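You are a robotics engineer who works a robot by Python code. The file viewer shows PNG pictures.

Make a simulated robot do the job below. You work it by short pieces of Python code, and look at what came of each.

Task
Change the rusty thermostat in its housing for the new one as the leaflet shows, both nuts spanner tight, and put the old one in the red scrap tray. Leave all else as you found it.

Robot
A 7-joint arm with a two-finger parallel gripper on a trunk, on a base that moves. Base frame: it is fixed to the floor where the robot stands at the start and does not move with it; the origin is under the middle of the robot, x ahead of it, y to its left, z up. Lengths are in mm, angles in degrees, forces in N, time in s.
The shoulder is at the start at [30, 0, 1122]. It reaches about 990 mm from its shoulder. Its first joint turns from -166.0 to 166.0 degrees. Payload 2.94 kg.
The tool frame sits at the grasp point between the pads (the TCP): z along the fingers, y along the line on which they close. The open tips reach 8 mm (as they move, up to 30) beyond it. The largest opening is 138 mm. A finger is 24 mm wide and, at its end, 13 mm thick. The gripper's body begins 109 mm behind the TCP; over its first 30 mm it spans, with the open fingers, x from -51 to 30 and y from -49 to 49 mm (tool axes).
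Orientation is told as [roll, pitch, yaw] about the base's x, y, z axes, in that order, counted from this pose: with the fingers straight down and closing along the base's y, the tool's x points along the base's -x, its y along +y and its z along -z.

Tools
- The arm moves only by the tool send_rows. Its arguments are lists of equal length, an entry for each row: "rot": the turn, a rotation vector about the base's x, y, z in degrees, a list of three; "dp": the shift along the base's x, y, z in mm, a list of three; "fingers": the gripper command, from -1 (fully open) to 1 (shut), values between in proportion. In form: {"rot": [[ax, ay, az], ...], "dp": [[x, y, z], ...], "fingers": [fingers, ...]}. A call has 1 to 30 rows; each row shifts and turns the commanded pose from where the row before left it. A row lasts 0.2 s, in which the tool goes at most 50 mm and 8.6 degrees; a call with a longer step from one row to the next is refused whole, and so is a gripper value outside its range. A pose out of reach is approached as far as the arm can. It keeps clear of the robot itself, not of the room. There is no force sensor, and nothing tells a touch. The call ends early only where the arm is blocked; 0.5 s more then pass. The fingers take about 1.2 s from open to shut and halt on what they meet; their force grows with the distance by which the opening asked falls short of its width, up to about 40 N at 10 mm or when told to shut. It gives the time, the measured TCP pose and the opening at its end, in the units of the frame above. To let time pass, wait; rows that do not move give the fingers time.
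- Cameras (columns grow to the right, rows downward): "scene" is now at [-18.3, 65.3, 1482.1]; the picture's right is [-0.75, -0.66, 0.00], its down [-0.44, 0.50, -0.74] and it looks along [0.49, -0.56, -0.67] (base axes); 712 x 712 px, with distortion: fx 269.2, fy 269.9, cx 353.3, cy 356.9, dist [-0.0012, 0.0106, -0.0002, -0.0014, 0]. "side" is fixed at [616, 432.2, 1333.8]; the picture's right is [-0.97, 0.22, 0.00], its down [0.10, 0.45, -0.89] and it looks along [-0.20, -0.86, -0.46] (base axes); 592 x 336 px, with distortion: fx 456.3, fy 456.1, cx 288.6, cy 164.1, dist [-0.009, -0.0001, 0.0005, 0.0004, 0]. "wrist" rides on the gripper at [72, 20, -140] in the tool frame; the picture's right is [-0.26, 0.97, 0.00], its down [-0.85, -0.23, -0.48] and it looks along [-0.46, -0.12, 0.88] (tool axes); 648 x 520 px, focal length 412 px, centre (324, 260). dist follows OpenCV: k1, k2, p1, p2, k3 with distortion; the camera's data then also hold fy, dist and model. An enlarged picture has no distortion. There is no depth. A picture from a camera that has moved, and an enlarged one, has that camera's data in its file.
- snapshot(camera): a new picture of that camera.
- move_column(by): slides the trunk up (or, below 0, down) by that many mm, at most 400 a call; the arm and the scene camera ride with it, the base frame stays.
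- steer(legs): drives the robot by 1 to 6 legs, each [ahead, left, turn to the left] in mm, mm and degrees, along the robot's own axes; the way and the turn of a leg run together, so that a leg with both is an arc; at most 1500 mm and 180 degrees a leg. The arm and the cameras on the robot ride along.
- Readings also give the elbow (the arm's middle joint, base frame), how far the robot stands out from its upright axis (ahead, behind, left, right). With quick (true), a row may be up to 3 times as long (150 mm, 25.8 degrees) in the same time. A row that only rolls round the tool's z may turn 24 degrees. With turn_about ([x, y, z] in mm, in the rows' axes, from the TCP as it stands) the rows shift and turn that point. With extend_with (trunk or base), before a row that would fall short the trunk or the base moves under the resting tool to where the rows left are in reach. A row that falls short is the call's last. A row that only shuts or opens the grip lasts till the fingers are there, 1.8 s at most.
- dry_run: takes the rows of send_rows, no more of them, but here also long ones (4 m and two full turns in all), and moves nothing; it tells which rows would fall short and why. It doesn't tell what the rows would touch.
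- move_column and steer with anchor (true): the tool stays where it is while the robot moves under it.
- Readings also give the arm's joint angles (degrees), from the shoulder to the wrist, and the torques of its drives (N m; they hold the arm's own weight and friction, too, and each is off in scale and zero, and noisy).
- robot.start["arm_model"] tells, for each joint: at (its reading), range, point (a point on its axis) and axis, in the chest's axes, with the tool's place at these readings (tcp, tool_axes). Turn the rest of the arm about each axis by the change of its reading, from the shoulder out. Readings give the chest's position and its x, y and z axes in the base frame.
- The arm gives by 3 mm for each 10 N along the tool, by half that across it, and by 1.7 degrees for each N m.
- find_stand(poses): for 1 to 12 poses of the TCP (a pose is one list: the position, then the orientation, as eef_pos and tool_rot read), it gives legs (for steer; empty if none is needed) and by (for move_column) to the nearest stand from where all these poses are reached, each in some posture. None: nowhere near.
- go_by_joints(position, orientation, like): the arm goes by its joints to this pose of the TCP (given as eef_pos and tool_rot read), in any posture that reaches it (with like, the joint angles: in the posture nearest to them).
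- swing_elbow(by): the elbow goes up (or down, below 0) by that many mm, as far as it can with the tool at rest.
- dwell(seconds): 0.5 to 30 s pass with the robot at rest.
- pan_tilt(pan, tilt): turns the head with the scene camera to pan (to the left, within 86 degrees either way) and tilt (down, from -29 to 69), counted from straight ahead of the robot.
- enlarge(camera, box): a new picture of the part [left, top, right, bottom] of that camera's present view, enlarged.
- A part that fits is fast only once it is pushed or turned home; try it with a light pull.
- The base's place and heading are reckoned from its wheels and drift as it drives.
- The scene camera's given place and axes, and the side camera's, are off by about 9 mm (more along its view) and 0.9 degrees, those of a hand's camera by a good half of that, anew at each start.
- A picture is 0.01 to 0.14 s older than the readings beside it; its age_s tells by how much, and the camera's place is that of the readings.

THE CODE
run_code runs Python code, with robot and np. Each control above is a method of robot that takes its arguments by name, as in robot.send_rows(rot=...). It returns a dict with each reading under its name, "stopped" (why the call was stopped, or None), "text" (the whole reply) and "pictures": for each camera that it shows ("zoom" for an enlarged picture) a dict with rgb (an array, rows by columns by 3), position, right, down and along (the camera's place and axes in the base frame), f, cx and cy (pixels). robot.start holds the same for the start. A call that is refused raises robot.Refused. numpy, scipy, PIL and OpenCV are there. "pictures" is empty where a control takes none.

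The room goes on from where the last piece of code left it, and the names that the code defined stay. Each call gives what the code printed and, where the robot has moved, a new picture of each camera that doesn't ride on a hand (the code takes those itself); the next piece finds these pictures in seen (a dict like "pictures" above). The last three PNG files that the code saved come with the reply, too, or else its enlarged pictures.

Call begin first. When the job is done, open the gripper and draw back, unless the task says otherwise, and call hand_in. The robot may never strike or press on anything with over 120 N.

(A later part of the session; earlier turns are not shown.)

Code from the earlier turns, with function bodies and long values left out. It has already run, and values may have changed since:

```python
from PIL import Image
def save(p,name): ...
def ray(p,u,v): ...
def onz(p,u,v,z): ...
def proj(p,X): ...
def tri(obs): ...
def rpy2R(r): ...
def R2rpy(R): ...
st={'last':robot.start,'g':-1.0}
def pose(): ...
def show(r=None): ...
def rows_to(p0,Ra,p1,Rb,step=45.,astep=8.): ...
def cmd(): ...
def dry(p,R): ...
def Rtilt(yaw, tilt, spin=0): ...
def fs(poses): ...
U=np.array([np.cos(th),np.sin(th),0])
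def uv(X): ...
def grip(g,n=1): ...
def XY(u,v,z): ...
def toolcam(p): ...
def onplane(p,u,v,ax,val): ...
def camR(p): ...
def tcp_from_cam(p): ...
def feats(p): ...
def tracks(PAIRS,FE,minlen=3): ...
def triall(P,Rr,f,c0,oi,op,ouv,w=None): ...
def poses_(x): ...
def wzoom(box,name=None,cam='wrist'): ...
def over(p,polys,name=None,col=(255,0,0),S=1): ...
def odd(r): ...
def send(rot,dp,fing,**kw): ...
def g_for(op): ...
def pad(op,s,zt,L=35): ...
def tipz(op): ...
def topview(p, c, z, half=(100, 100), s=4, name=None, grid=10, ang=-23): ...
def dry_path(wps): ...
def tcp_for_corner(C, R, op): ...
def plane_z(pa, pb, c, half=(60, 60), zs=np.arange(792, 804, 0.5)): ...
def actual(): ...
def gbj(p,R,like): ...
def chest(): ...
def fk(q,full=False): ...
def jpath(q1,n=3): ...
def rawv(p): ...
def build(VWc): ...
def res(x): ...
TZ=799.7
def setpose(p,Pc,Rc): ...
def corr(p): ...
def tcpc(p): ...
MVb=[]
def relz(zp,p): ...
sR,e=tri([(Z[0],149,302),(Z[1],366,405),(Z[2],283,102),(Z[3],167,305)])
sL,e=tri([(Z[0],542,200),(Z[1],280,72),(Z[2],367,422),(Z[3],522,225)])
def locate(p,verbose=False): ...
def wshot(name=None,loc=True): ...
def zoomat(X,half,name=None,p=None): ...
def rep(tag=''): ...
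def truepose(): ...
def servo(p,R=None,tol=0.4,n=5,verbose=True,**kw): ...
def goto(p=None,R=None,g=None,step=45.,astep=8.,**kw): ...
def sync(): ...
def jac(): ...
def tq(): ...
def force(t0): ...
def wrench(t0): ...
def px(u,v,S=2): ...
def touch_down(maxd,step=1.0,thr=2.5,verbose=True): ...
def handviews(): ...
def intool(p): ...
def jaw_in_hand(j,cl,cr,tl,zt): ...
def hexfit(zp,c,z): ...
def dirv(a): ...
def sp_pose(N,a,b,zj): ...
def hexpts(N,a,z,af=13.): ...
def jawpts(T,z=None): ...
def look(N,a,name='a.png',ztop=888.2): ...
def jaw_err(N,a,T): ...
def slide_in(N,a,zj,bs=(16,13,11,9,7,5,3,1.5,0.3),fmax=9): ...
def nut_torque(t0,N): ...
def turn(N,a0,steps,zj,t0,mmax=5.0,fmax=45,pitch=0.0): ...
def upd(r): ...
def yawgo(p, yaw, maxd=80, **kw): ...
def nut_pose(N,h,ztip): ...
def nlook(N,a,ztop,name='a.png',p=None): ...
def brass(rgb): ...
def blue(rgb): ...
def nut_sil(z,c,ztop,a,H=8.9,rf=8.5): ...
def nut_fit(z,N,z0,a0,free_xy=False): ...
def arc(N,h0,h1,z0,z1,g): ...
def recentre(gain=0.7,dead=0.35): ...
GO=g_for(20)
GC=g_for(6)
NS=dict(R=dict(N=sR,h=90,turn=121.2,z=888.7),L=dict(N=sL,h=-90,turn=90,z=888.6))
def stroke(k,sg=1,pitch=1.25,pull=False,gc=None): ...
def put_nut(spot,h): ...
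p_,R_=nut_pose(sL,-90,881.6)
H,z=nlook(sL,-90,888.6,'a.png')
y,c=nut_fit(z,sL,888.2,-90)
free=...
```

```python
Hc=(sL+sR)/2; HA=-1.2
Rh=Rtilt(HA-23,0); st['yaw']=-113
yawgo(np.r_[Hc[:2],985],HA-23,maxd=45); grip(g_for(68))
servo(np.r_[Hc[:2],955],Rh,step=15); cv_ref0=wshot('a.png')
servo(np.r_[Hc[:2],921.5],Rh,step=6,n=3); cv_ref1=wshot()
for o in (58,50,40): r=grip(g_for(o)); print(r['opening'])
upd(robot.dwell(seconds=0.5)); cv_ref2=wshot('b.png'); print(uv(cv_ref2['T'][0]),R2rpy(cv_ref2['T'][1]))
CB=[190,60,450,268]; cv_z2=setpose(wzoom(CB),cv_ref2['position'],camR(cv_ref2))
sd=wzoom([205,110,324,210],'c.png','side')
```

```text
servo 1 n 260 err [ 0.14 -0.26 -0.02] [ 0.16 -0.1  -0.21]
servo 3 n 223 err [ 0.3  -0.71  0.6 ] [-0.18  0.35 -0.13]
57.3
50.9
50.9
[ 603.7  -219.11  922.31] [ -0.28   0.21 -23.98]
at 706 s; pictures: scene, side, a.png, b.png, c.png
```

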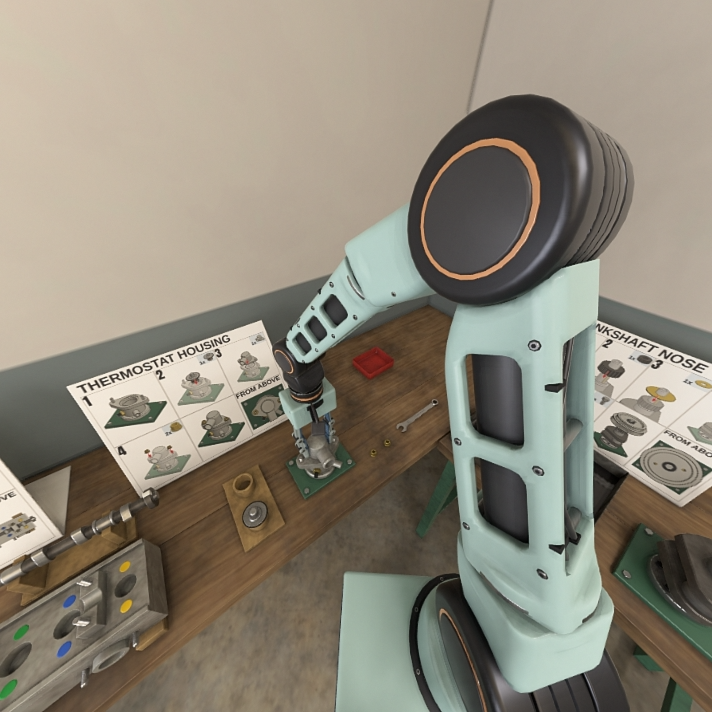

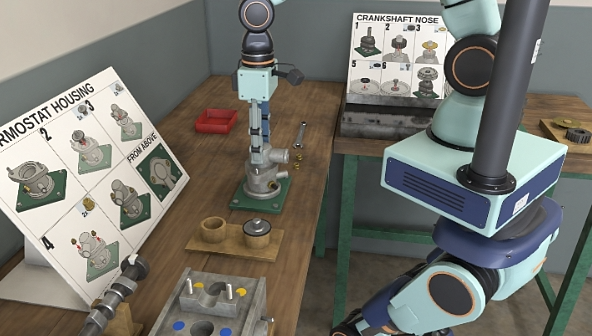

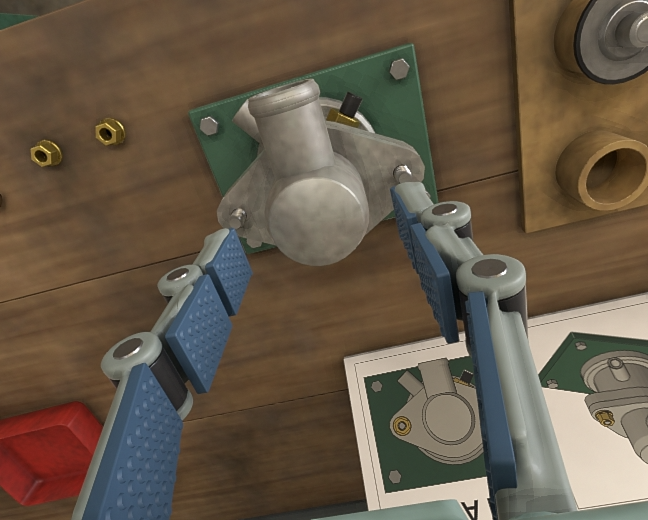

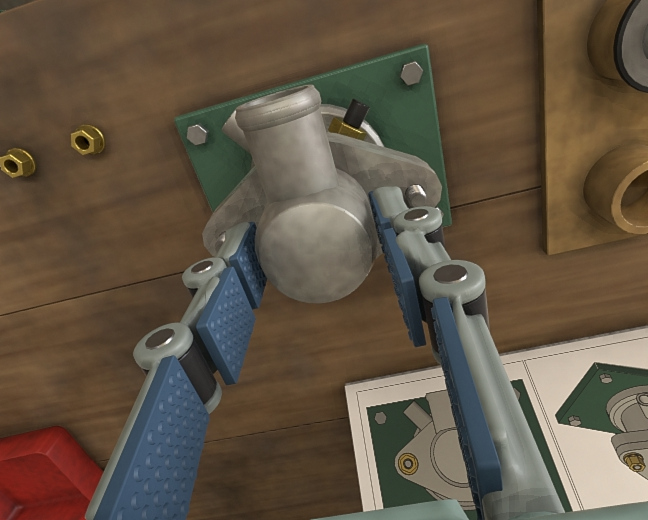

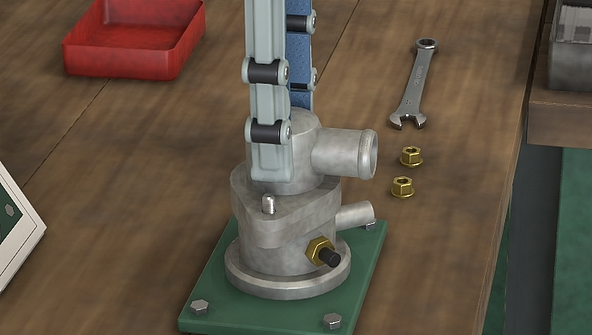

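```python
t0=tq(); ok=True
for d_ in (2,2,2,3,3,4,4,5,10,15):
    goto(cmd()[0]+[0,0,d_]); t=truepose()[0]; f=force(t0); print(uv(t),f,st['last']['opening'])
    if np.linalg.norm(f)>20: ok=False; break
cv_up=wshot('a.png'); wzoom([205,90,324,200],'b.png','side');
```

```text
[ 603.26 -218.93  922.96] [-1.16  0.33  3.52] 50.9
[ 603.13 -218.92  925.83] [-0.19 -0.14  2.53] 50.9
[ 603.33 -218.78  927.45] [-0.11 -0.28  2.52] 50.9
[ 603.53 -218.54  930.03] [-0.    0.    2.94] 50.9
[ 603.46 -218.7   933.37] [-0.07 -0.29  2.76] 50.9
[ 603.98 -218.57  937.95] [0.76 1.33 1.78] 50.9
[ 604.19 -218.49  942.62] [-0.18 -0.23  3.9 ] 50.9
[ 603.18 -218.85  948.26] [ 0.3  -0.18  1.46] 50.9
[ 602.99 -218.89  958.  ] [ 0.14 -0.14  2.97] 50.9
[ 602.82 -219.63  973.26] [-0.07 -0.6   3.3 ] 50.9
at 711 s; pictures: scene, side, a.png, b.png
```

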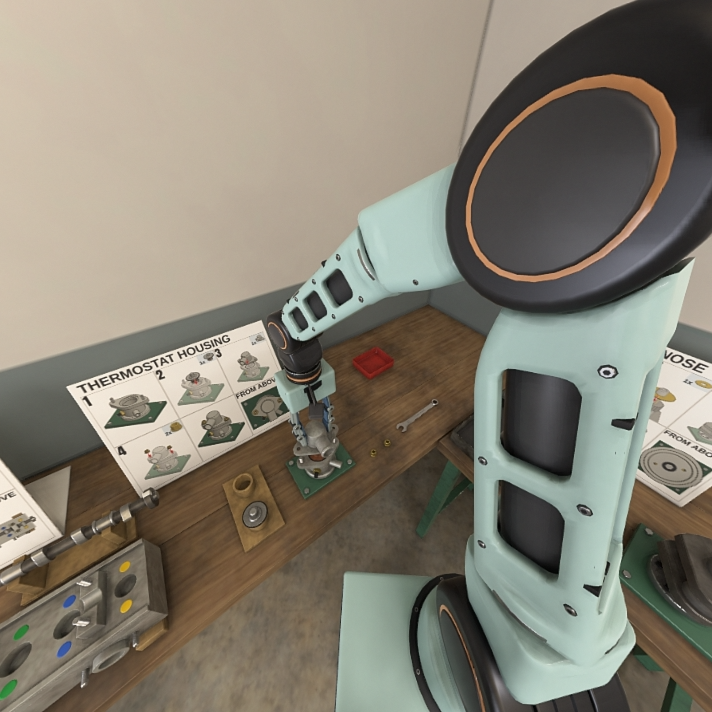

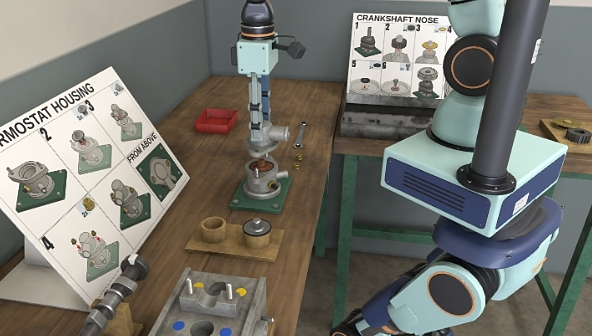

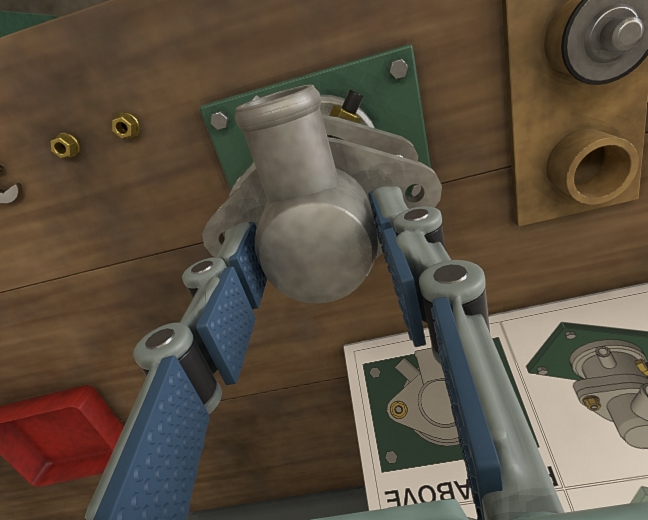

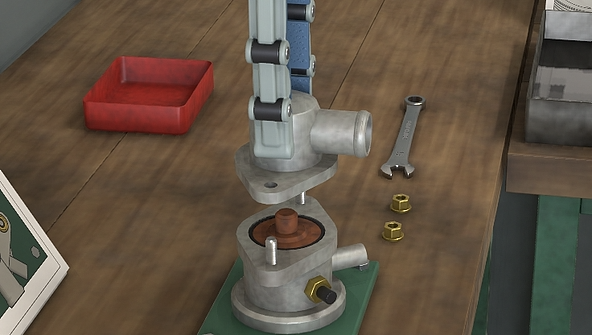

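```python
cv_zup=wzoom(CB)
CV=XY(672,-400,0)
goto(np.r_[Hc[:2],985]); goto(CV+[0,0,985],step=30); goto(CV+[0,0,TZ+55+25],step=25); servo(CV+[0,0,TZ+55+7],Rh,step=8,n=2)
f=touch_down(14,step=1,thr=4.5); print(f); p=wshot('a.png'); CV_T=p['T']; print(uv(CV_T[0]),CV_T[0][2]-TZ,R2rpy(CV_T[1]))
goto(cmd()[0]+[0,0,0.6])
for o in (48,54,68): grip(g_for(o))
cv_rel=wshot('b.png')
goto(cmd()[0]+[0,0,40],step=10); goto(cmd()[0]*[1,1,0]+[0,0,985]);
```

```text
servo 2 n 86 err [ 0.35  0.14 -0.17] [ 0.2  -0.15 -0.29]
860.7 861.1 [0.05 0.25 0.43] | 859.7 859.4 [ 0.07  0.49 -0.67] | 858.7 858.7 [ 0.11  0.41 -0.54] | 857.7 857.7 [0.08 0.46 0.12] | 856.7 857.3 [ 0.17  0.55 -0.3 ] | 855.7 856.4 [ 0.13  0.42 -0.71] | 854.7 853.3 [0.03 0.52 0.24] | 853.7 852.8 [ 0.19  0.36 -0.03] | 852.7 855.0 [ 0.05  0.36 -0.36] | 851.7 852.1 [-0.47  0.8  -0.91] | 850.7 852.1 [-0.29  0.15 -3.12] | 849.7 852.0 [-0.    0.15 -5.8 ] | 
[-0.    0.15 -5.8 ]
[ 671.77 -399.58  852.34] 52.64246973084789 [ -0.06  -0.02 -24.45]
at 728 s; pictures: scene, side, a.png, b.png
```

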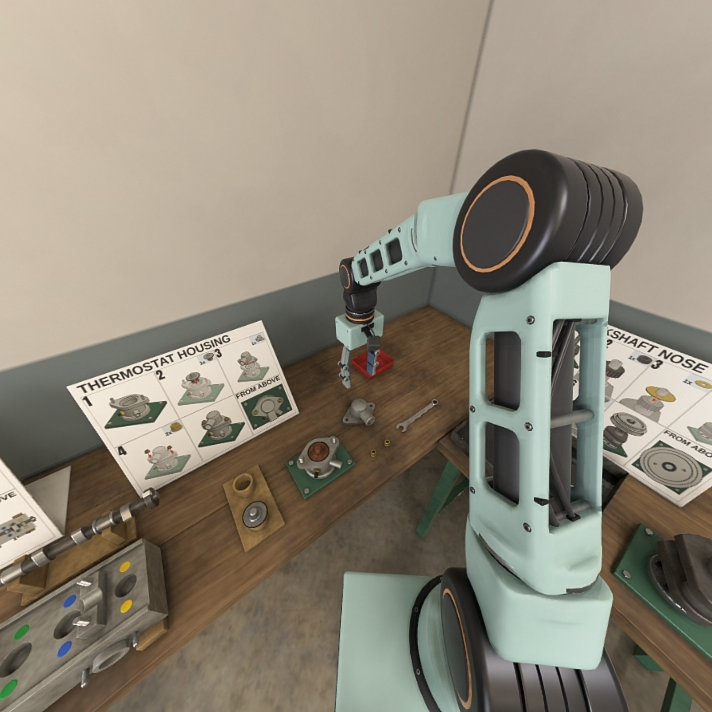

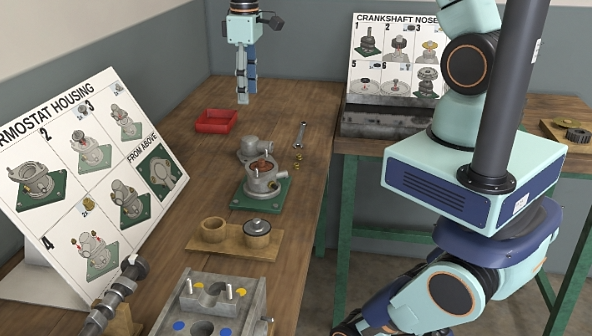

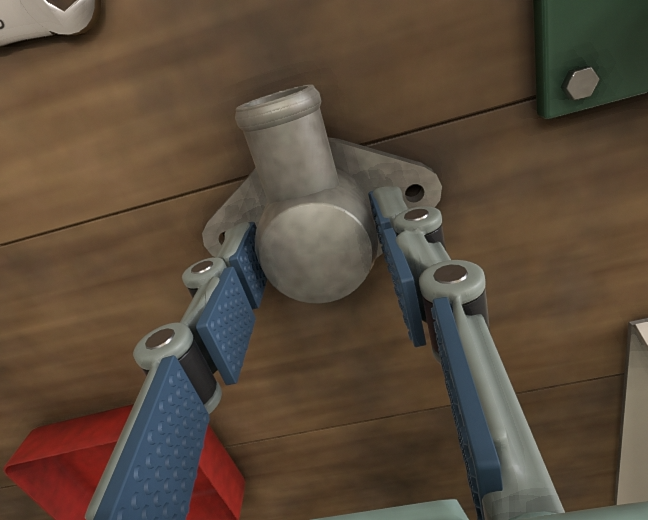

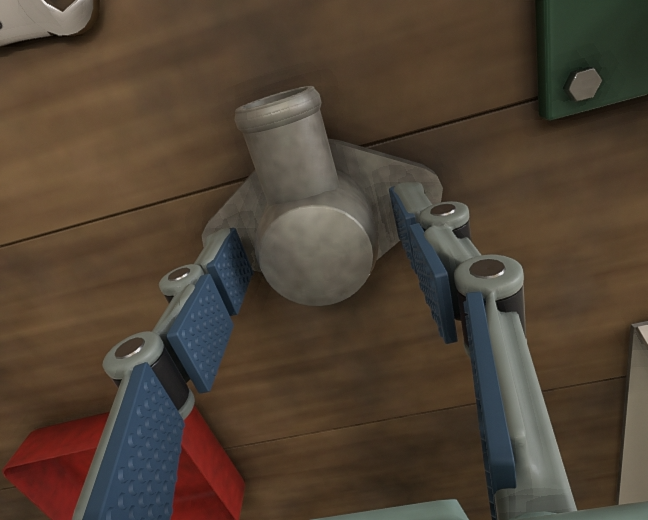

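```python
TH0=tri([(MVb[5],2*219,2*51),(MVb[7],2*(843-648),2*141)])[0]; print(uv(TH0))
assert abs(uv(TH0)[0]-570)<15 and abs(uv(TH0)[1]+50)<25
grip(g_for(100)); TV=[]; st['yaw']=HA-23
for (c_,off,yaw,z) in [(Hc,-40,-23,945),(Hc,50,-113,945),(TH0,30,-113,945),(TH0,-40,-23,945)]:
    R=Rtilt(yaw,0); yawgo(np.r_[c_[:2],z]+R[:,0]*off,yaw,maxd=45); upd(robot.dwell(seconds=0.5))
    p=wshot(); print(p['n']); TV.append((p,zoomat(np.r_[c_[:2],c_[2]-12],100,p=p)))
Image.fromarray(np.vstack([np.hstack([TV[0][1]['rgb'],TV[1][1]['rgb']]),np.hstack([TV[2][1]['rgb'],TV[3][1]['rgb']])])).save('a.png')
wzoom([195,150,305,260],'b.png','side');
```

```text
[574.34 -41.05 849.73]
214
108
42
101
at 740 s; pictures: scene, side, a.png, b.png
```

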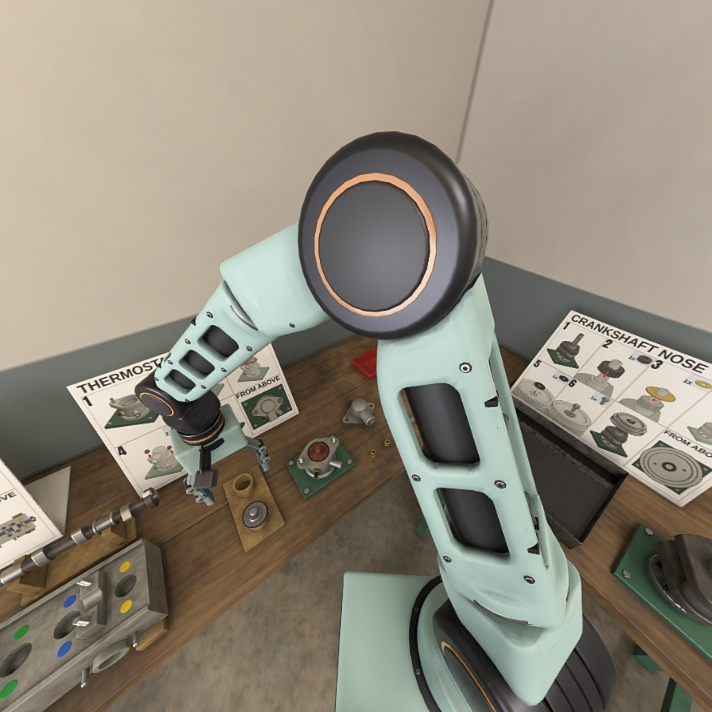

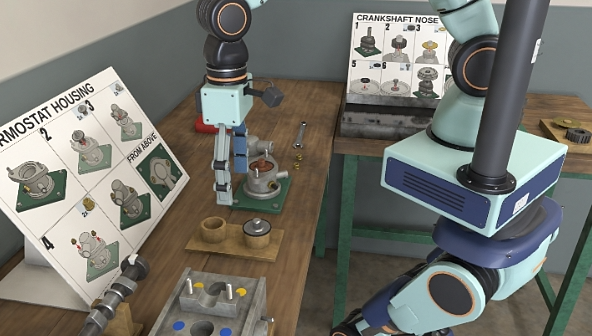

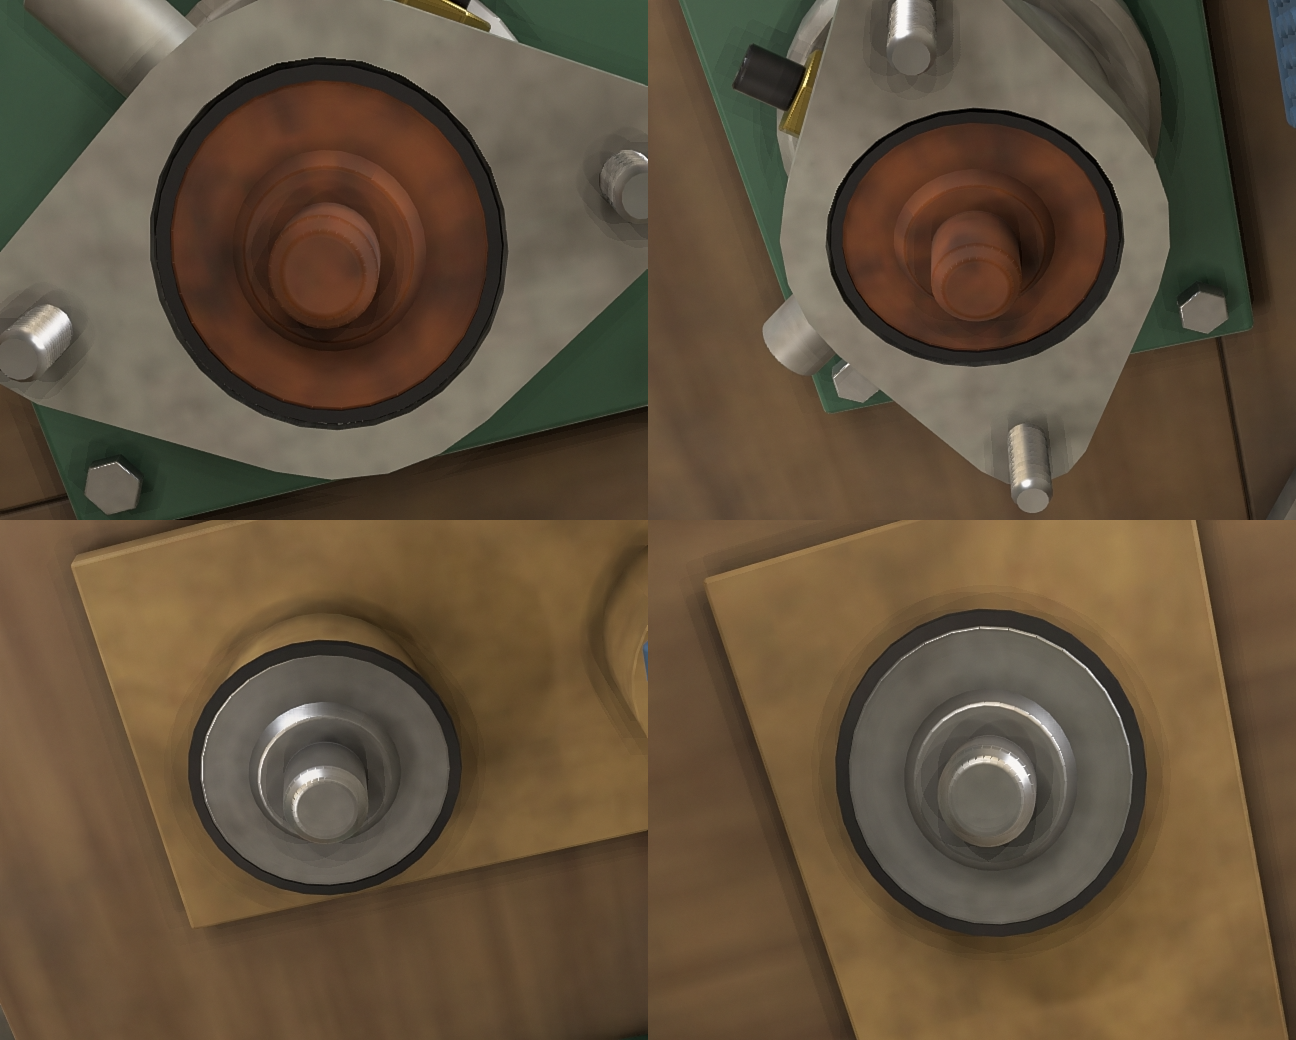

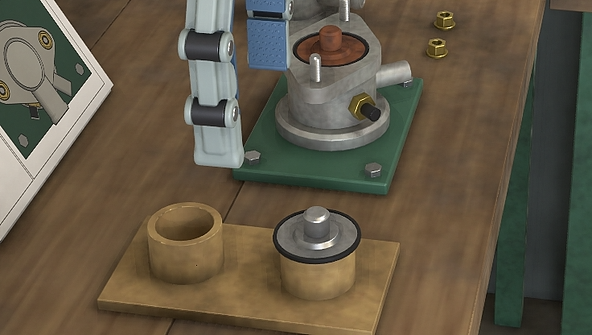

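```python
A,B,C,D=[t[1] for t in TV]
Kold,e=tri([(A,322,273),(B,327,286)]); print('old knob',uv(Kold),e)
Fold,e=tri([(A,329,245),(B,327,237)]); print('old flange',uv(Fold),e)
Knew,e=tri([(C,325,288),(D,338,277)]); print('new knob',uv(Knew),e)
Fnew,e=tri([(C,325,249),(D,343,255)]); print('new flange',uv(Fnew),e)
def circ(c,r,z): a_=np.radians(np.arange(0,361,10)); return np.c_[c[0]+r*np.cos(a_),c[1]+r*np.sin(a_),np.full(len(a_),z)]
print('knob dia',np.linalg.norm(onz(D,290,273,Knew[2]-3)-onz(D,388,273,Knew[2]-3)),'flange',np.linalg.norm(onz(D,188,250,Fnew[2])-onz(D,498,250,Fnew[2])),'recess',np.linalg.norm(onz(A,151,243,869.7)-onz(A,507,243,869.7)))
ims=[over(p_,[circ(K,8,K[2]-2),circ(K,8,K[2]-14),circ(K,14,F[2]+2),circ(K,24,F[2])]) for p_,K,F in ((B,Kold,Fold),(C,Knew,Fnew))]
Image.fromarray(np.hstack(ims)).save('a.png')
p=MVb[12]; 
print('tray',[uv(onz(p,2*(u-972),2*(v-260),830)) for u,v in [(1185,432),(1229,454),(1198,497),(1150,472)]])
```

```text
old knob [ 602.96 -218.6   884.95] [0.05, 0.05]
old flange [ 602.77 -218.75  866.98] [0.63, 0.63]
new knob [574.88 -38.21 856.25] [0.09, 0.09]
new flange [574.65 -38.39 836.79] [0.52, 0.52]
knob dia 16.055244531447045 flange 54.01529148895816 recess 54.52276772030095
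tray [array([ 755.83, -499.02,  830.  ]), array([ 848.28, -503.41,  830.  ]), array([ 870.32, -621.49,  830.  ]), array([ 752.57, -604.68,  830.  ])]
at 740 s; pictures: a.png
```

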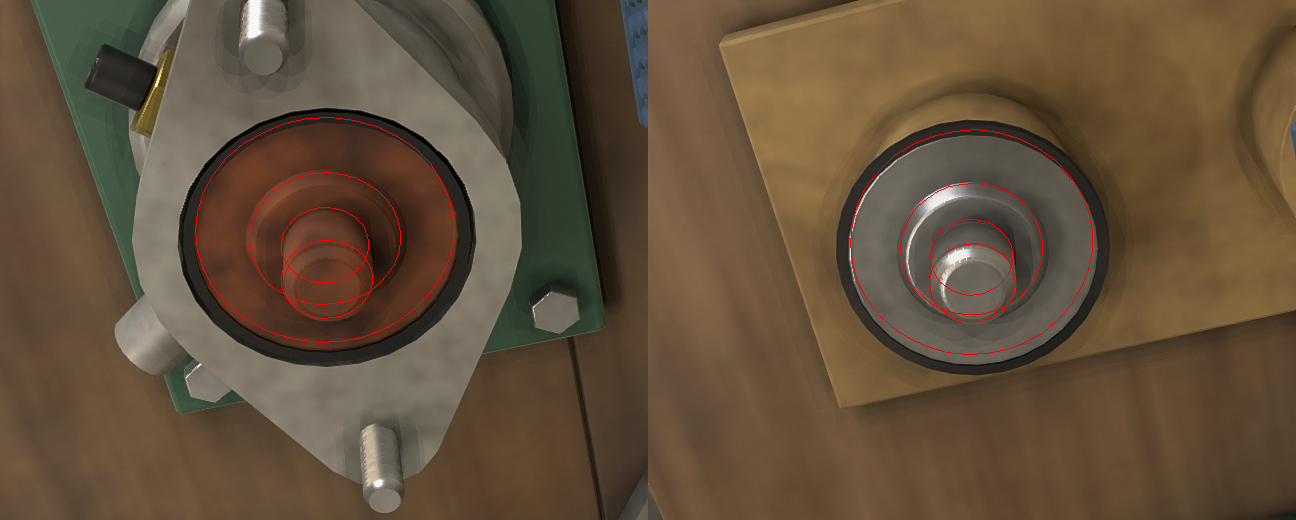

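```python
yawgo(XY(590,-130,965),HA-23); goto(np.r_[Kold[:2],955],Rh,g=g_for(27))
servo(np.r_[Kold[:2],925],Rh,step=10,n=3); servo(np.r_[Kold[:2],Kold[2]-10.5+29.4],Rh,step=5,n=3)
for o in (20,14,5): r=grip(g_for(o)); print(r['opening'])
upd(robot.dwell(seconds=0.5)); old_ref=wshot('a.png'); print(uv(old_ref['T'][0]))
old_z=setpose(wzoom([230,160,410,304]),old_ref['position'],camR(old_ref))
t0=tq()
for d_ in (2,2,3,3,5,5,10,10,10,15):
    goto(cmd()[0]+[0,0,d_]); t=truepose()[0]; f=force(t0); print(uv(t),f,st['last']['opening'])
    if np.linalg.norm(f)>20: break
wshot('b.png'); sd=wzoom([210,100,320,200],'c.png','side')
```

```text
servo 2 n 161 err [-0.33  0.28  0.35] [-0.15 -0.07 -0.04]
servo 3 n 119 err [-0.54 -0.58 -0.51] [-0.28 -0.16 -0.05]
19.8
16.1
16.1
[ 602.37 -219.18  903.06]
[ 603.08 -218.55  904.97] [0.15 0.43 0.54] 16.1
[ 603.3  -218.48  907.09] [-0.16  0.11  1.49] 16.1
[ 603.4  -218.58  910.  ] [-0.05  0.15  1.03] 16.1
[ 603.2  -218.53  914.06] [0.09 0.1  0.35] 16.1
[ 603.44 -218.23  918.55] [-0.26  0.13  1.35] 16.1
[ 603.56 -218.26  922.76] [-0.33  0.43  1.79] 16.1
[ 603.34 -218.35  932.92] [-0.12  0.14  2.22] 16.1
[ 603.56 -218.43  943.05] [-0.12  0.17  0.77] 16.1
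[ 603.09 -217.65  953.71] [ 0.1  -0.25  0.44] 16.1
[ 603.43 -219.07  968.64] [0.06 0.04 2.1 ] 16.1
at 754 s; pictures: scene, side, a.png, b.png, c.png
```

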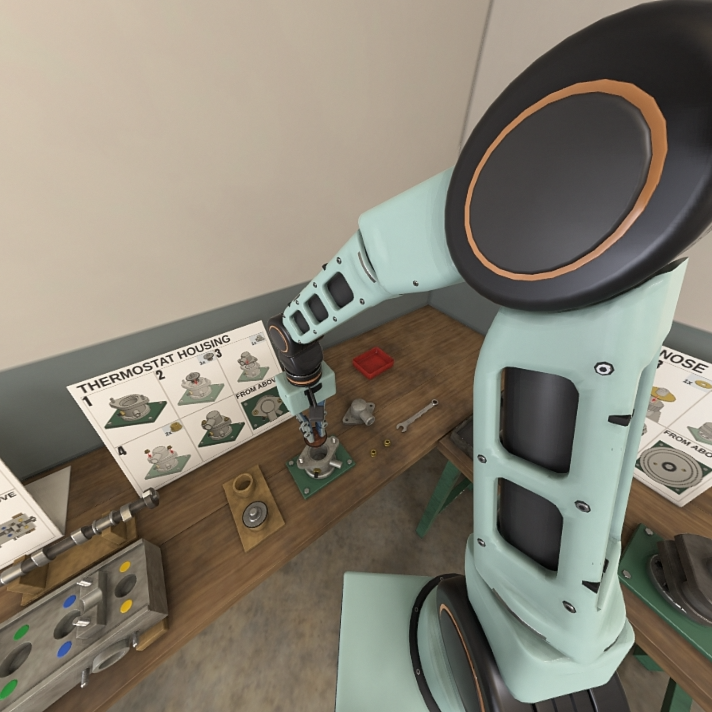

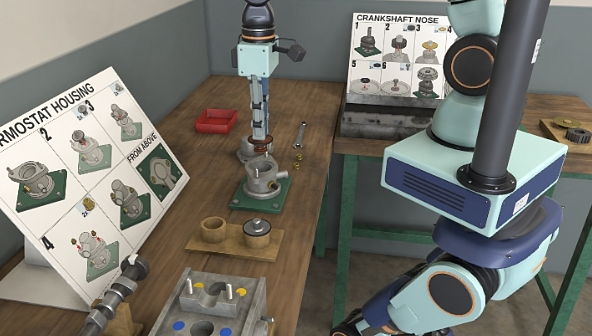

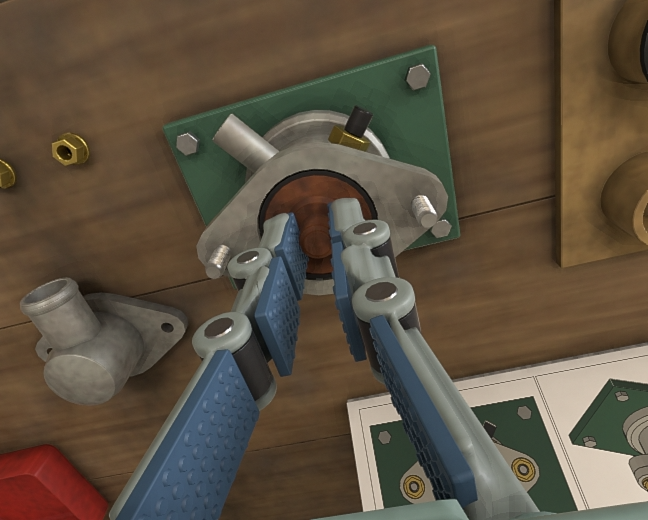

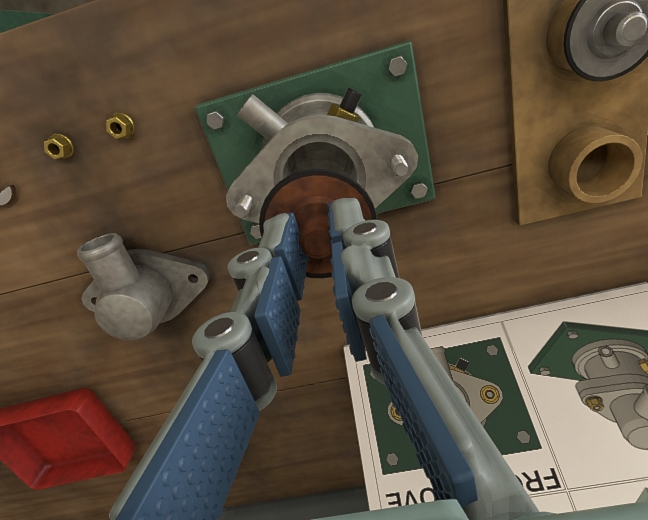

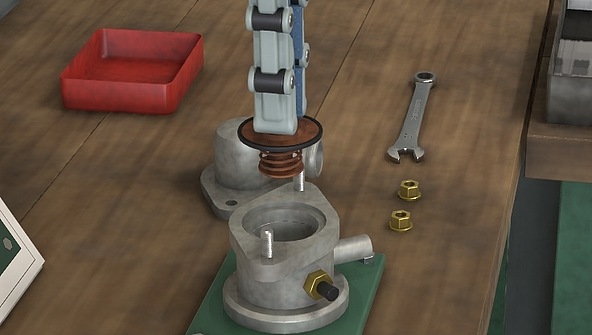

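```python
Rt_=Rtilt(-54,6)
print(dry_path([(XY(690,-450,970),Rtilt(-45,0)),(XY(740,-520,940),Rt_),(XY(808,-565,930),Rt_),(XY(808,-565,862),Rt_)]))
goto(XY(690,-450,970),Rtilt(-45,0),step=30); goto(XY(740,-520,940),Rt_,step=30); upd(robot.dwell(seconds=0.5)); pt=wshot('a.png'); print(pt['n']); show()
```

```text
every row is in reach
84
t 758.3 pos [478.4, -767.8, 940.4] rot [0.1, -6.0, -54.0] open 16.1 q [-0.7, 45.2, 15.3, 75.5, -13.4, 54.9, 9.6] stop None
at 758 s; pictures: scene, side, a.png
```

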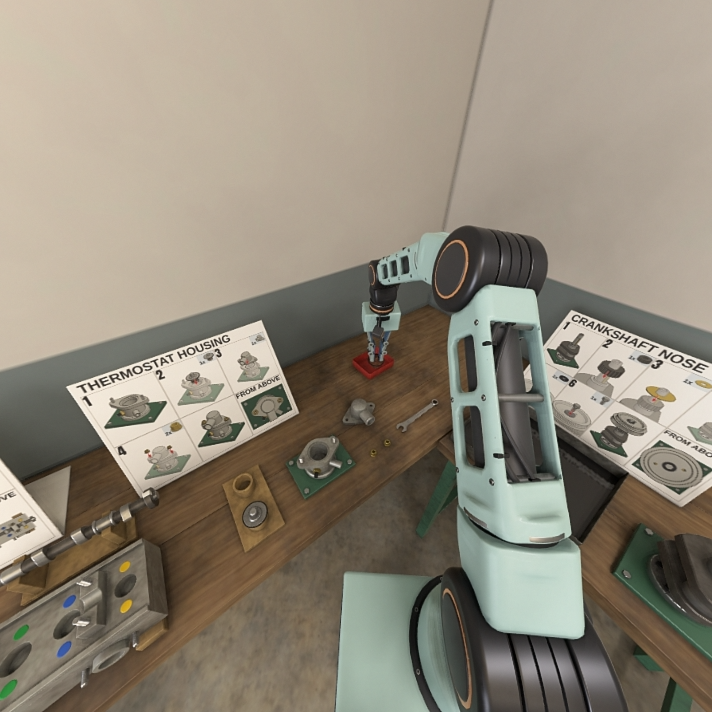

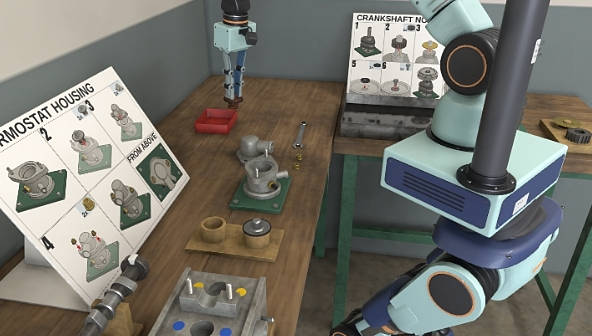

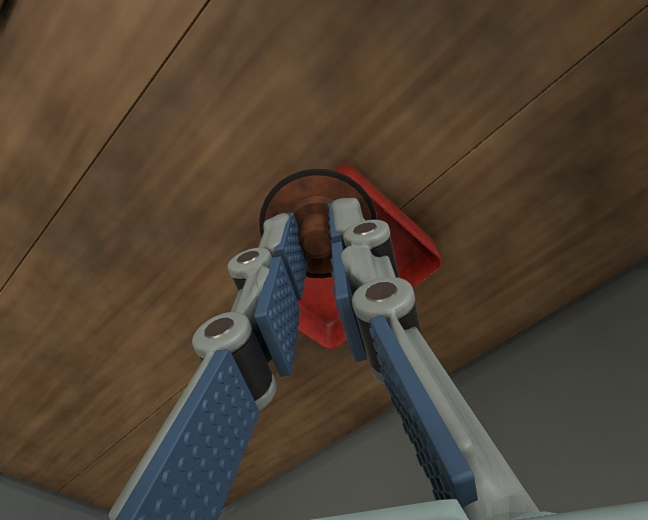

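```python
c1=onz(pt,442,263,830); c2=onz(pt,331,349,830); print(uv(c1),uv(c2),uv(onz(pt,346,165,803)))
tc=XY(uv(c1)[0]-50,(uv(c1)[1]+uv(c2)[1])/2,0); print(uv(tc))
assert abs(uv(tc)[0]-808)<15 and abs(uv(tc)[1]+565)<15
ptc=tc-Rt_[:,2]*45; ptc[2]=0
goto(ptc+[0,0,930],Rt_,step=20); goto(ptc+[0,0,885],Rt_,step=10); upd(robot.dwell(seconds=0.5))
f=touch_down(28,step=1.5,thr=2.5); print(f); wshot('a.png')
if f is not None:
    goto(cmd()[0]+[0,0,0.8])
    for o in (15,19,24,34): grip(g_for(o))
    upd(robot.dwell(seconds=1)); goto(cmd()[0]+[0,0,70]-10*U,step=10); grip(g_for(90)); wshot('b.png'); wzoom([180,90,260,140],'c.png','side')
```

```text
[ 859.02 -512.65  830.  ] [ 861.48 -628.12  830.  ] [ 765.89 -514.69  803.  ]
[ 809.02 -570.39    0.  ]
883.5 881.6 [-0.01 -0.44 -0.13] | 882.0 880.8 [ 0.27 -0.46 -0.48] | 880.5 878.8 [ 0.16 -0.19 -0.66] | 879.0 877.3 [ 0.31 -0.29 -0.73] | 877.5 877.1 [ 0.03 -0.14 -0.33] | 876.0 876.1 [ 0.18 -0.63 -1.26] | 874.5 873.1 [-0.06 -0.3  -0.31] | 873.0 871.4 [ 0.29 -0.35 -1.46] | 871.5 869.6 [-0.07 -0.09 -0.24] | 870.0 868.8 [-0.04 -0.32 -0.45] | 868.5 866.3 [ 0.26 -0.28 -0.46] | 867.0 867.3 [-0.46  0.12 -2.26] | 865.5 867.2 [ 0.31 -0.22 -4.56] | 
[ 0.31 -0.22 -4.56]
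at 775 s; pictures: scene, side, a.png, b.png, c.png
```

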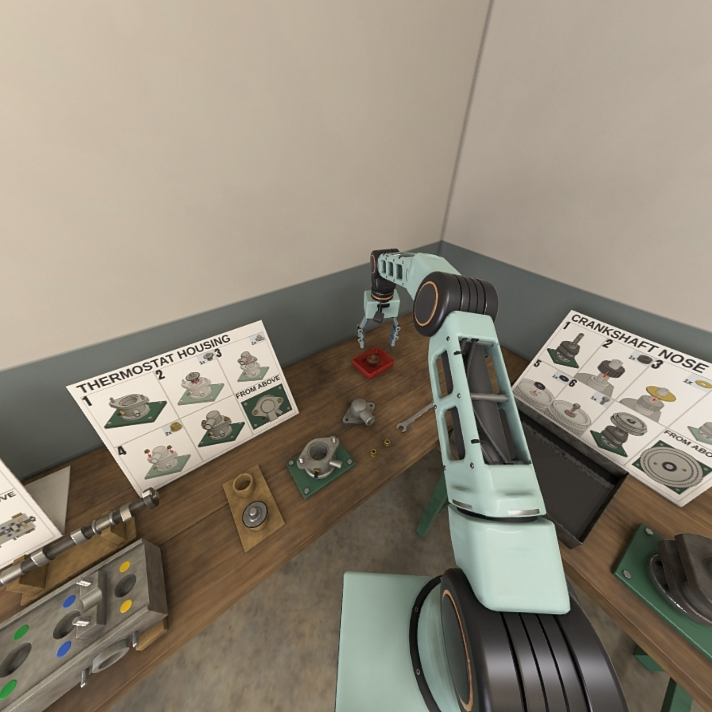

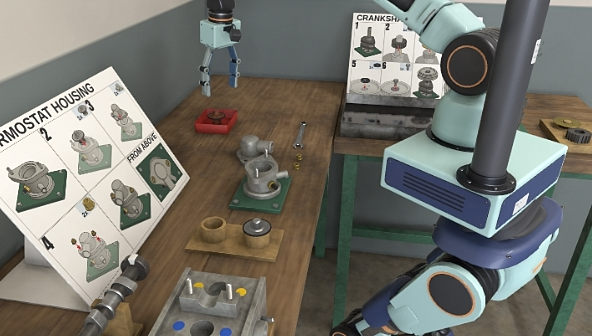

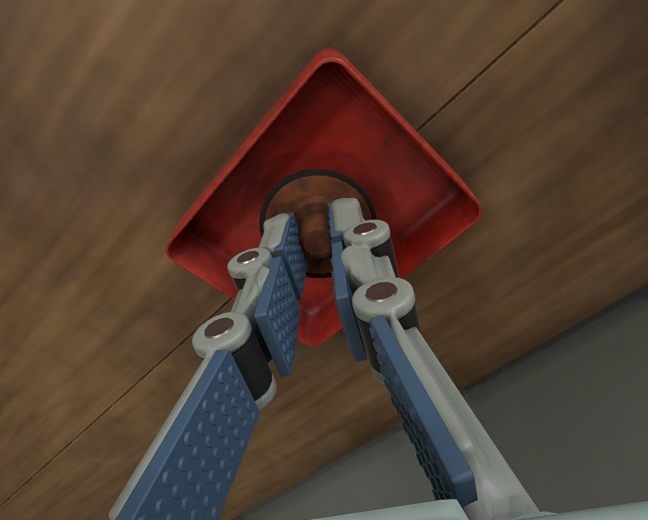

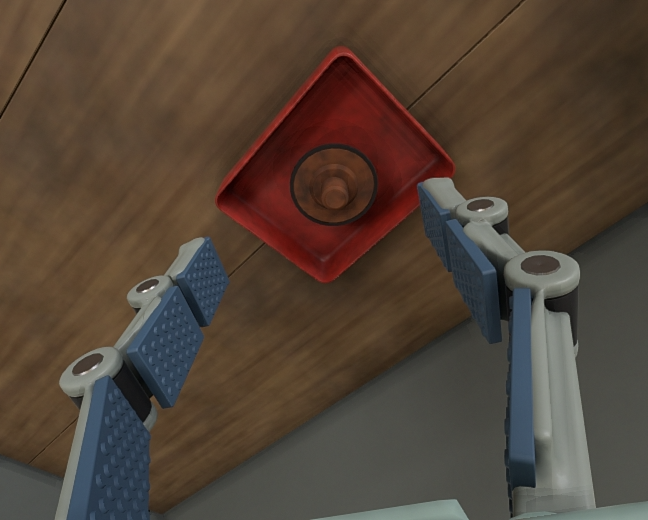

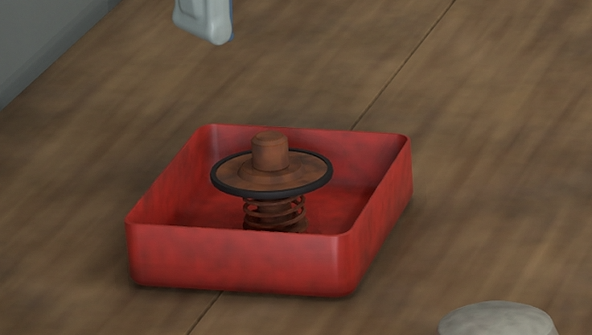

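```python
goto(XY(690,-450,970),Rtilt(-45,0),step=40); goto(np.r_[Hc[:2],950]+45*U,Rh); upd(robot.dwell(seconds=0.5))
zs=zoomat(np.r_[Hc[:2],868],100); over(zs,[circ(Kold,27.3,869.7)],'a.png')
goto(XY(590,-130,965),Rh); goto(np.r_[Knew[:2],940],Rh,g=g_for(27))
servo(np.r_[Knew[:2],897],Rh,step=10,n=3); servo(np.r_[Knew[:2],Knew[2]-10.5+29.4],Rh,step=5,n=3)
for o in (20,14,5): r=grip(g_for(o)); print(r['opening'])
upd(robot.dwell(seconds=0.5)); new_ref=wshot(); print(uv(new_ref['T'][0]))
t0=tq()
for d_ in (2,2,3,3,5,5,10,10,15,25):
    goto(cmd()[0]+[0,0,d_]); t=truepose()[0]; f=force(t0); print(uv(t),f,st['last']['opening'])
    if np.linalg.norm(f)>15: break
new_z=wzoom([230,160,410,304])
Image.fromarray(np.hstack([old_z['rgb'],new_z['rgb']])).save('b.png'); wzoom([200,150,310,260],'c.png','side');
```

```text
servo 3 n 62 err [-0.28  0.99 -0.01] [-0.19  0.03 -0.01]
servo 3 n 47 err [-0.55  0.38 -0.8 ] [-0.17  0.03 -0.  ]
20.5
15.9
15.9
[574.37 -38.01 874.78]
[574.37 -38.01 875.14] [-0.22 -0.19  1.5 ] 15.9
[575.43 -38.63 877.72] [-0.66  0.1   1.44] 15.9
[574.5  -37.91 880.96] [-0.42  0.02  1.38] 15.9
[575.1  -38.64 883.99] [0.08 0.42 0.46] 15.9
[574.4  -38.31 888.71] [ 0.11 -0.08  1.34] 15.9
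[574.91 -38.02 894.01] [-0.36  0.27  1.75] 15.9
[574.87 -38.6  903.53] [-0.05 -0.07  1.11] 15.9
[574.28 -38.94 913.76] [ 0.1  -0.35  2.07] 15.9
[575.01 -38.36 929.33] [ 0.22 -0.19  1.35] 15.9
[576.48 -38.17 953.88] [-0.06  0.14  2.09] 15.9
at 795 s; pictures: scene, side, a.png, b.png, c.png
```

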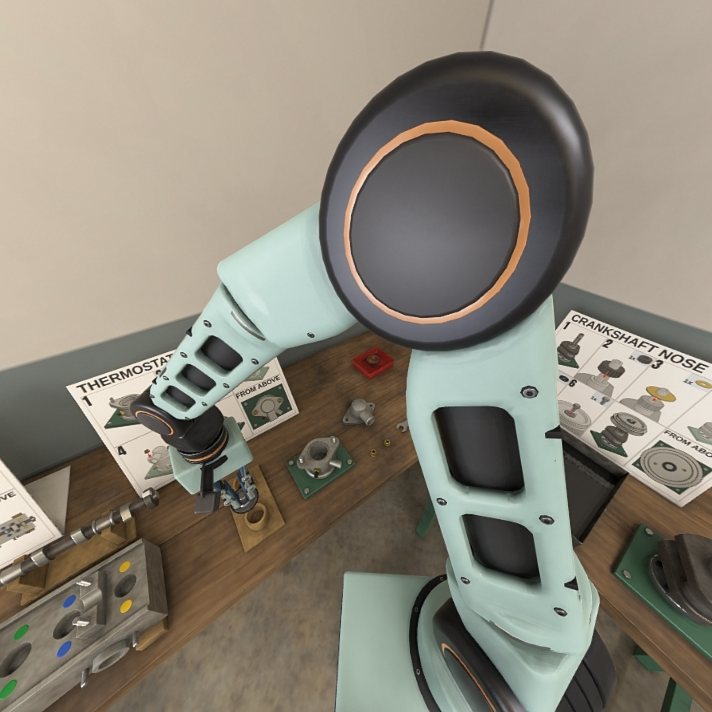

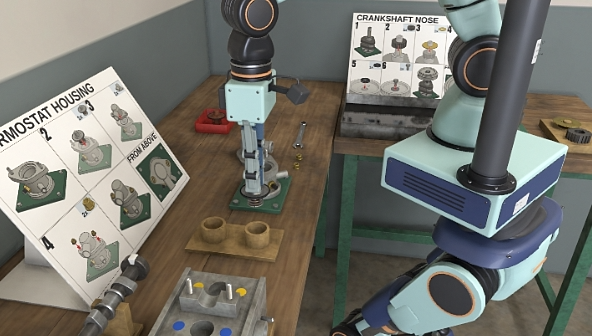

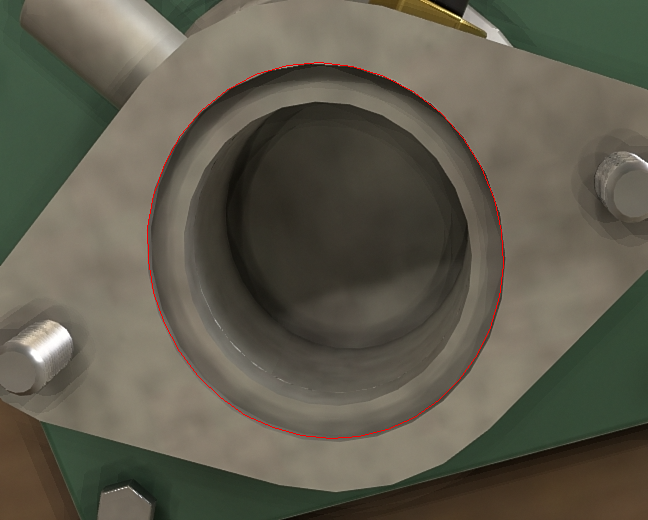

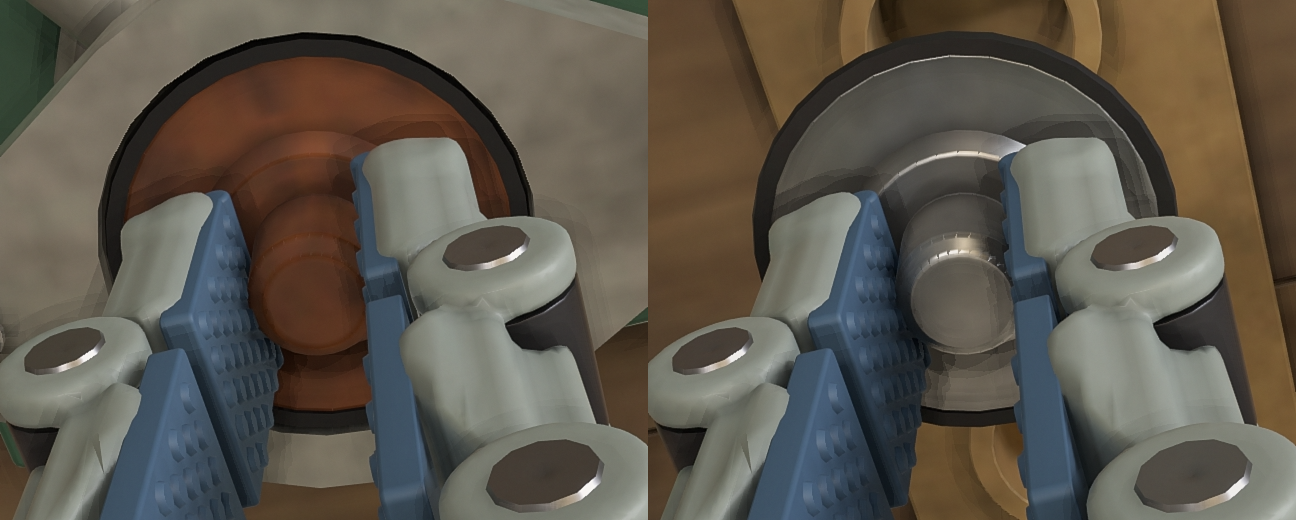

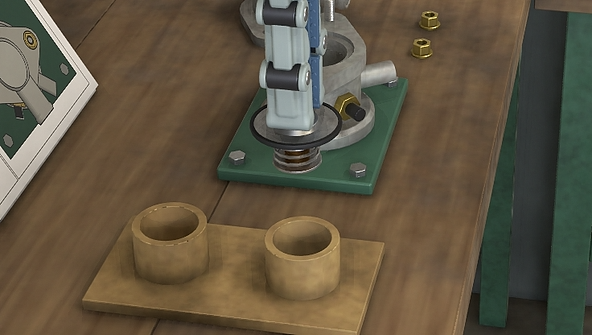

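```python
seat=XY(602.8,-218.7,0)
goto(cmd()[0]*[1,1,0]+[0,0,975]); goto(seat+[0,0,975],Rh,step=30)
servo(seat+[0,0,945],Rh,step=10,n=2); goto(seat+[0,0,920],step=8); servo(seat+[0,0,910.5],Rh,step=4,tol=0.3,n=6)
t0=tq()
for k in range(13):
    goto(cmd()[0]-[0,0,1]); t=truepose()[0]; f=force(t0); print(round(cmd()[0][2],1),uv(t),f)
    if f[2]<-7: break
z_=zoomat(np.r_[Hc[:2],868],100,'a.png'); wzoom([210,130,310,210],'b.png','side');
```

```text
servo 2 n 177 err [ 0.32  0.38 -0.01] [ 0.09 -0.34  0.01]
servo 6 n 133 err [ 0.15  0.2  -0.06] [-0.16  0.05 -0.01]
909.5 [ 603.24 -218.6   909.26] [ 0.47 -0.13 -2.23]
908.5 [ 603.11 -218.65  909.21] [ 0.71 -0.42 -2.83]
907.5 [ 603.21 -218.5   907.82] [ 0.57 -0.16 -1.62]
906.5 [ 603.33 -218.61  906.34] [ 0.59 -0.19 -2.21]
905.5 [ 603.23 -218.46  906.25] [ 0.6  -0.27 -2.34]
904.5 [ 603.13 -218.44  904.77] [ 0.39  0.13 -1.66]
903.5 [ 602.41 -219.48  903.6 ] [ 0.52  0.07 -2.31]
902.5 [ 602.87 -218.73  903.32] [ 0.52  0.23 -1.54]
901.5 [ 602.85 -218.82  903.01] [ 0.16  0.26 -3.66]
900.5 [ 602.86 -218.91  903.03] [ 0.91  0.03 -7.62]
at 808 s; pictures: scene, side, a.png, b.png
```

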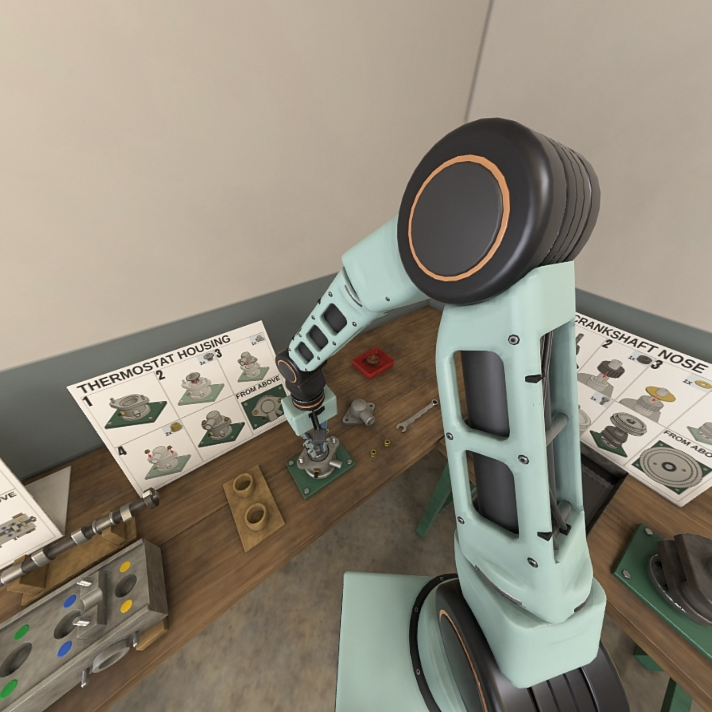

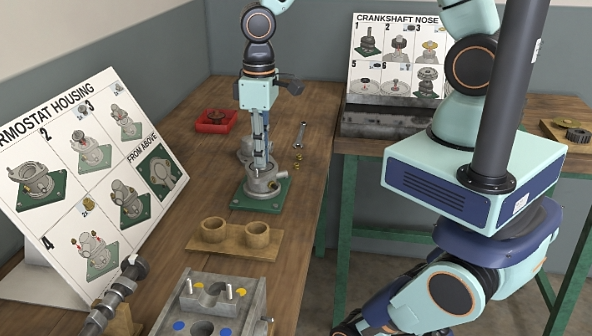

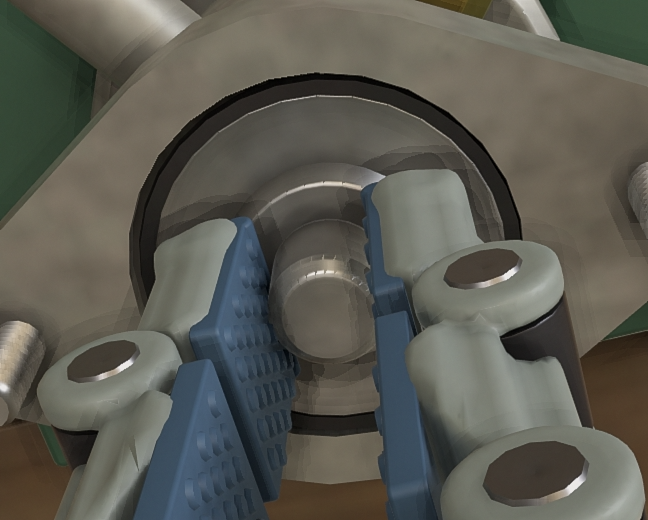

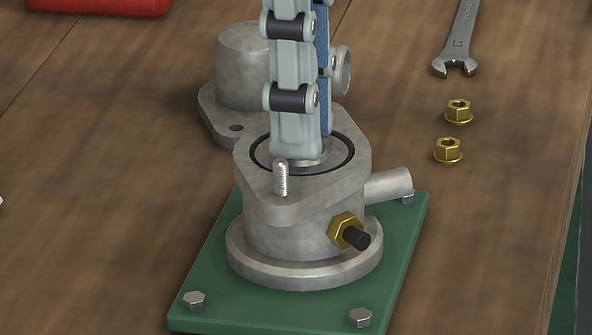

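```python
goto(cmd()[0]+[0,0,1.5])
for o in (14,19,28): grip(g_for(o))
goto(cmd()[0]+[0,0,42],step=10); grip(g_for(100)); st['yaw']=HA-23; TV2=[]
for (c_,off,yaw,z) in [(Hc,50,-113,945),(Hc,-40,-23,945)]:
    R=Rtilt(yaw,0); yawgo(np.r_[c_[:2],z]+R[:,0]*off,yaw,maxd=45); upd(robot.dwell(seconds=0.5))
    p=wshot(); TV2.append(zoomat(np.r_[c_[:2],c_[2]-12],100,p=p))
ims=[over(p_,[circ(Kold,6.3,Kold[2]),circ(Kold,24.6,867.3)]) for p_ in TV2]+[over(p_,[circ(Kold,6.3,Kold[2]),circ(Kold,24.6,867.3)]) for p_ in (B,A)]
Image.fromarray(np.vstack([np.hstack(ims[:2]),np.hstack(ims[2:])])).save('a.png')
```

```text
at 820 s; pictures: scene, side, a.png
```

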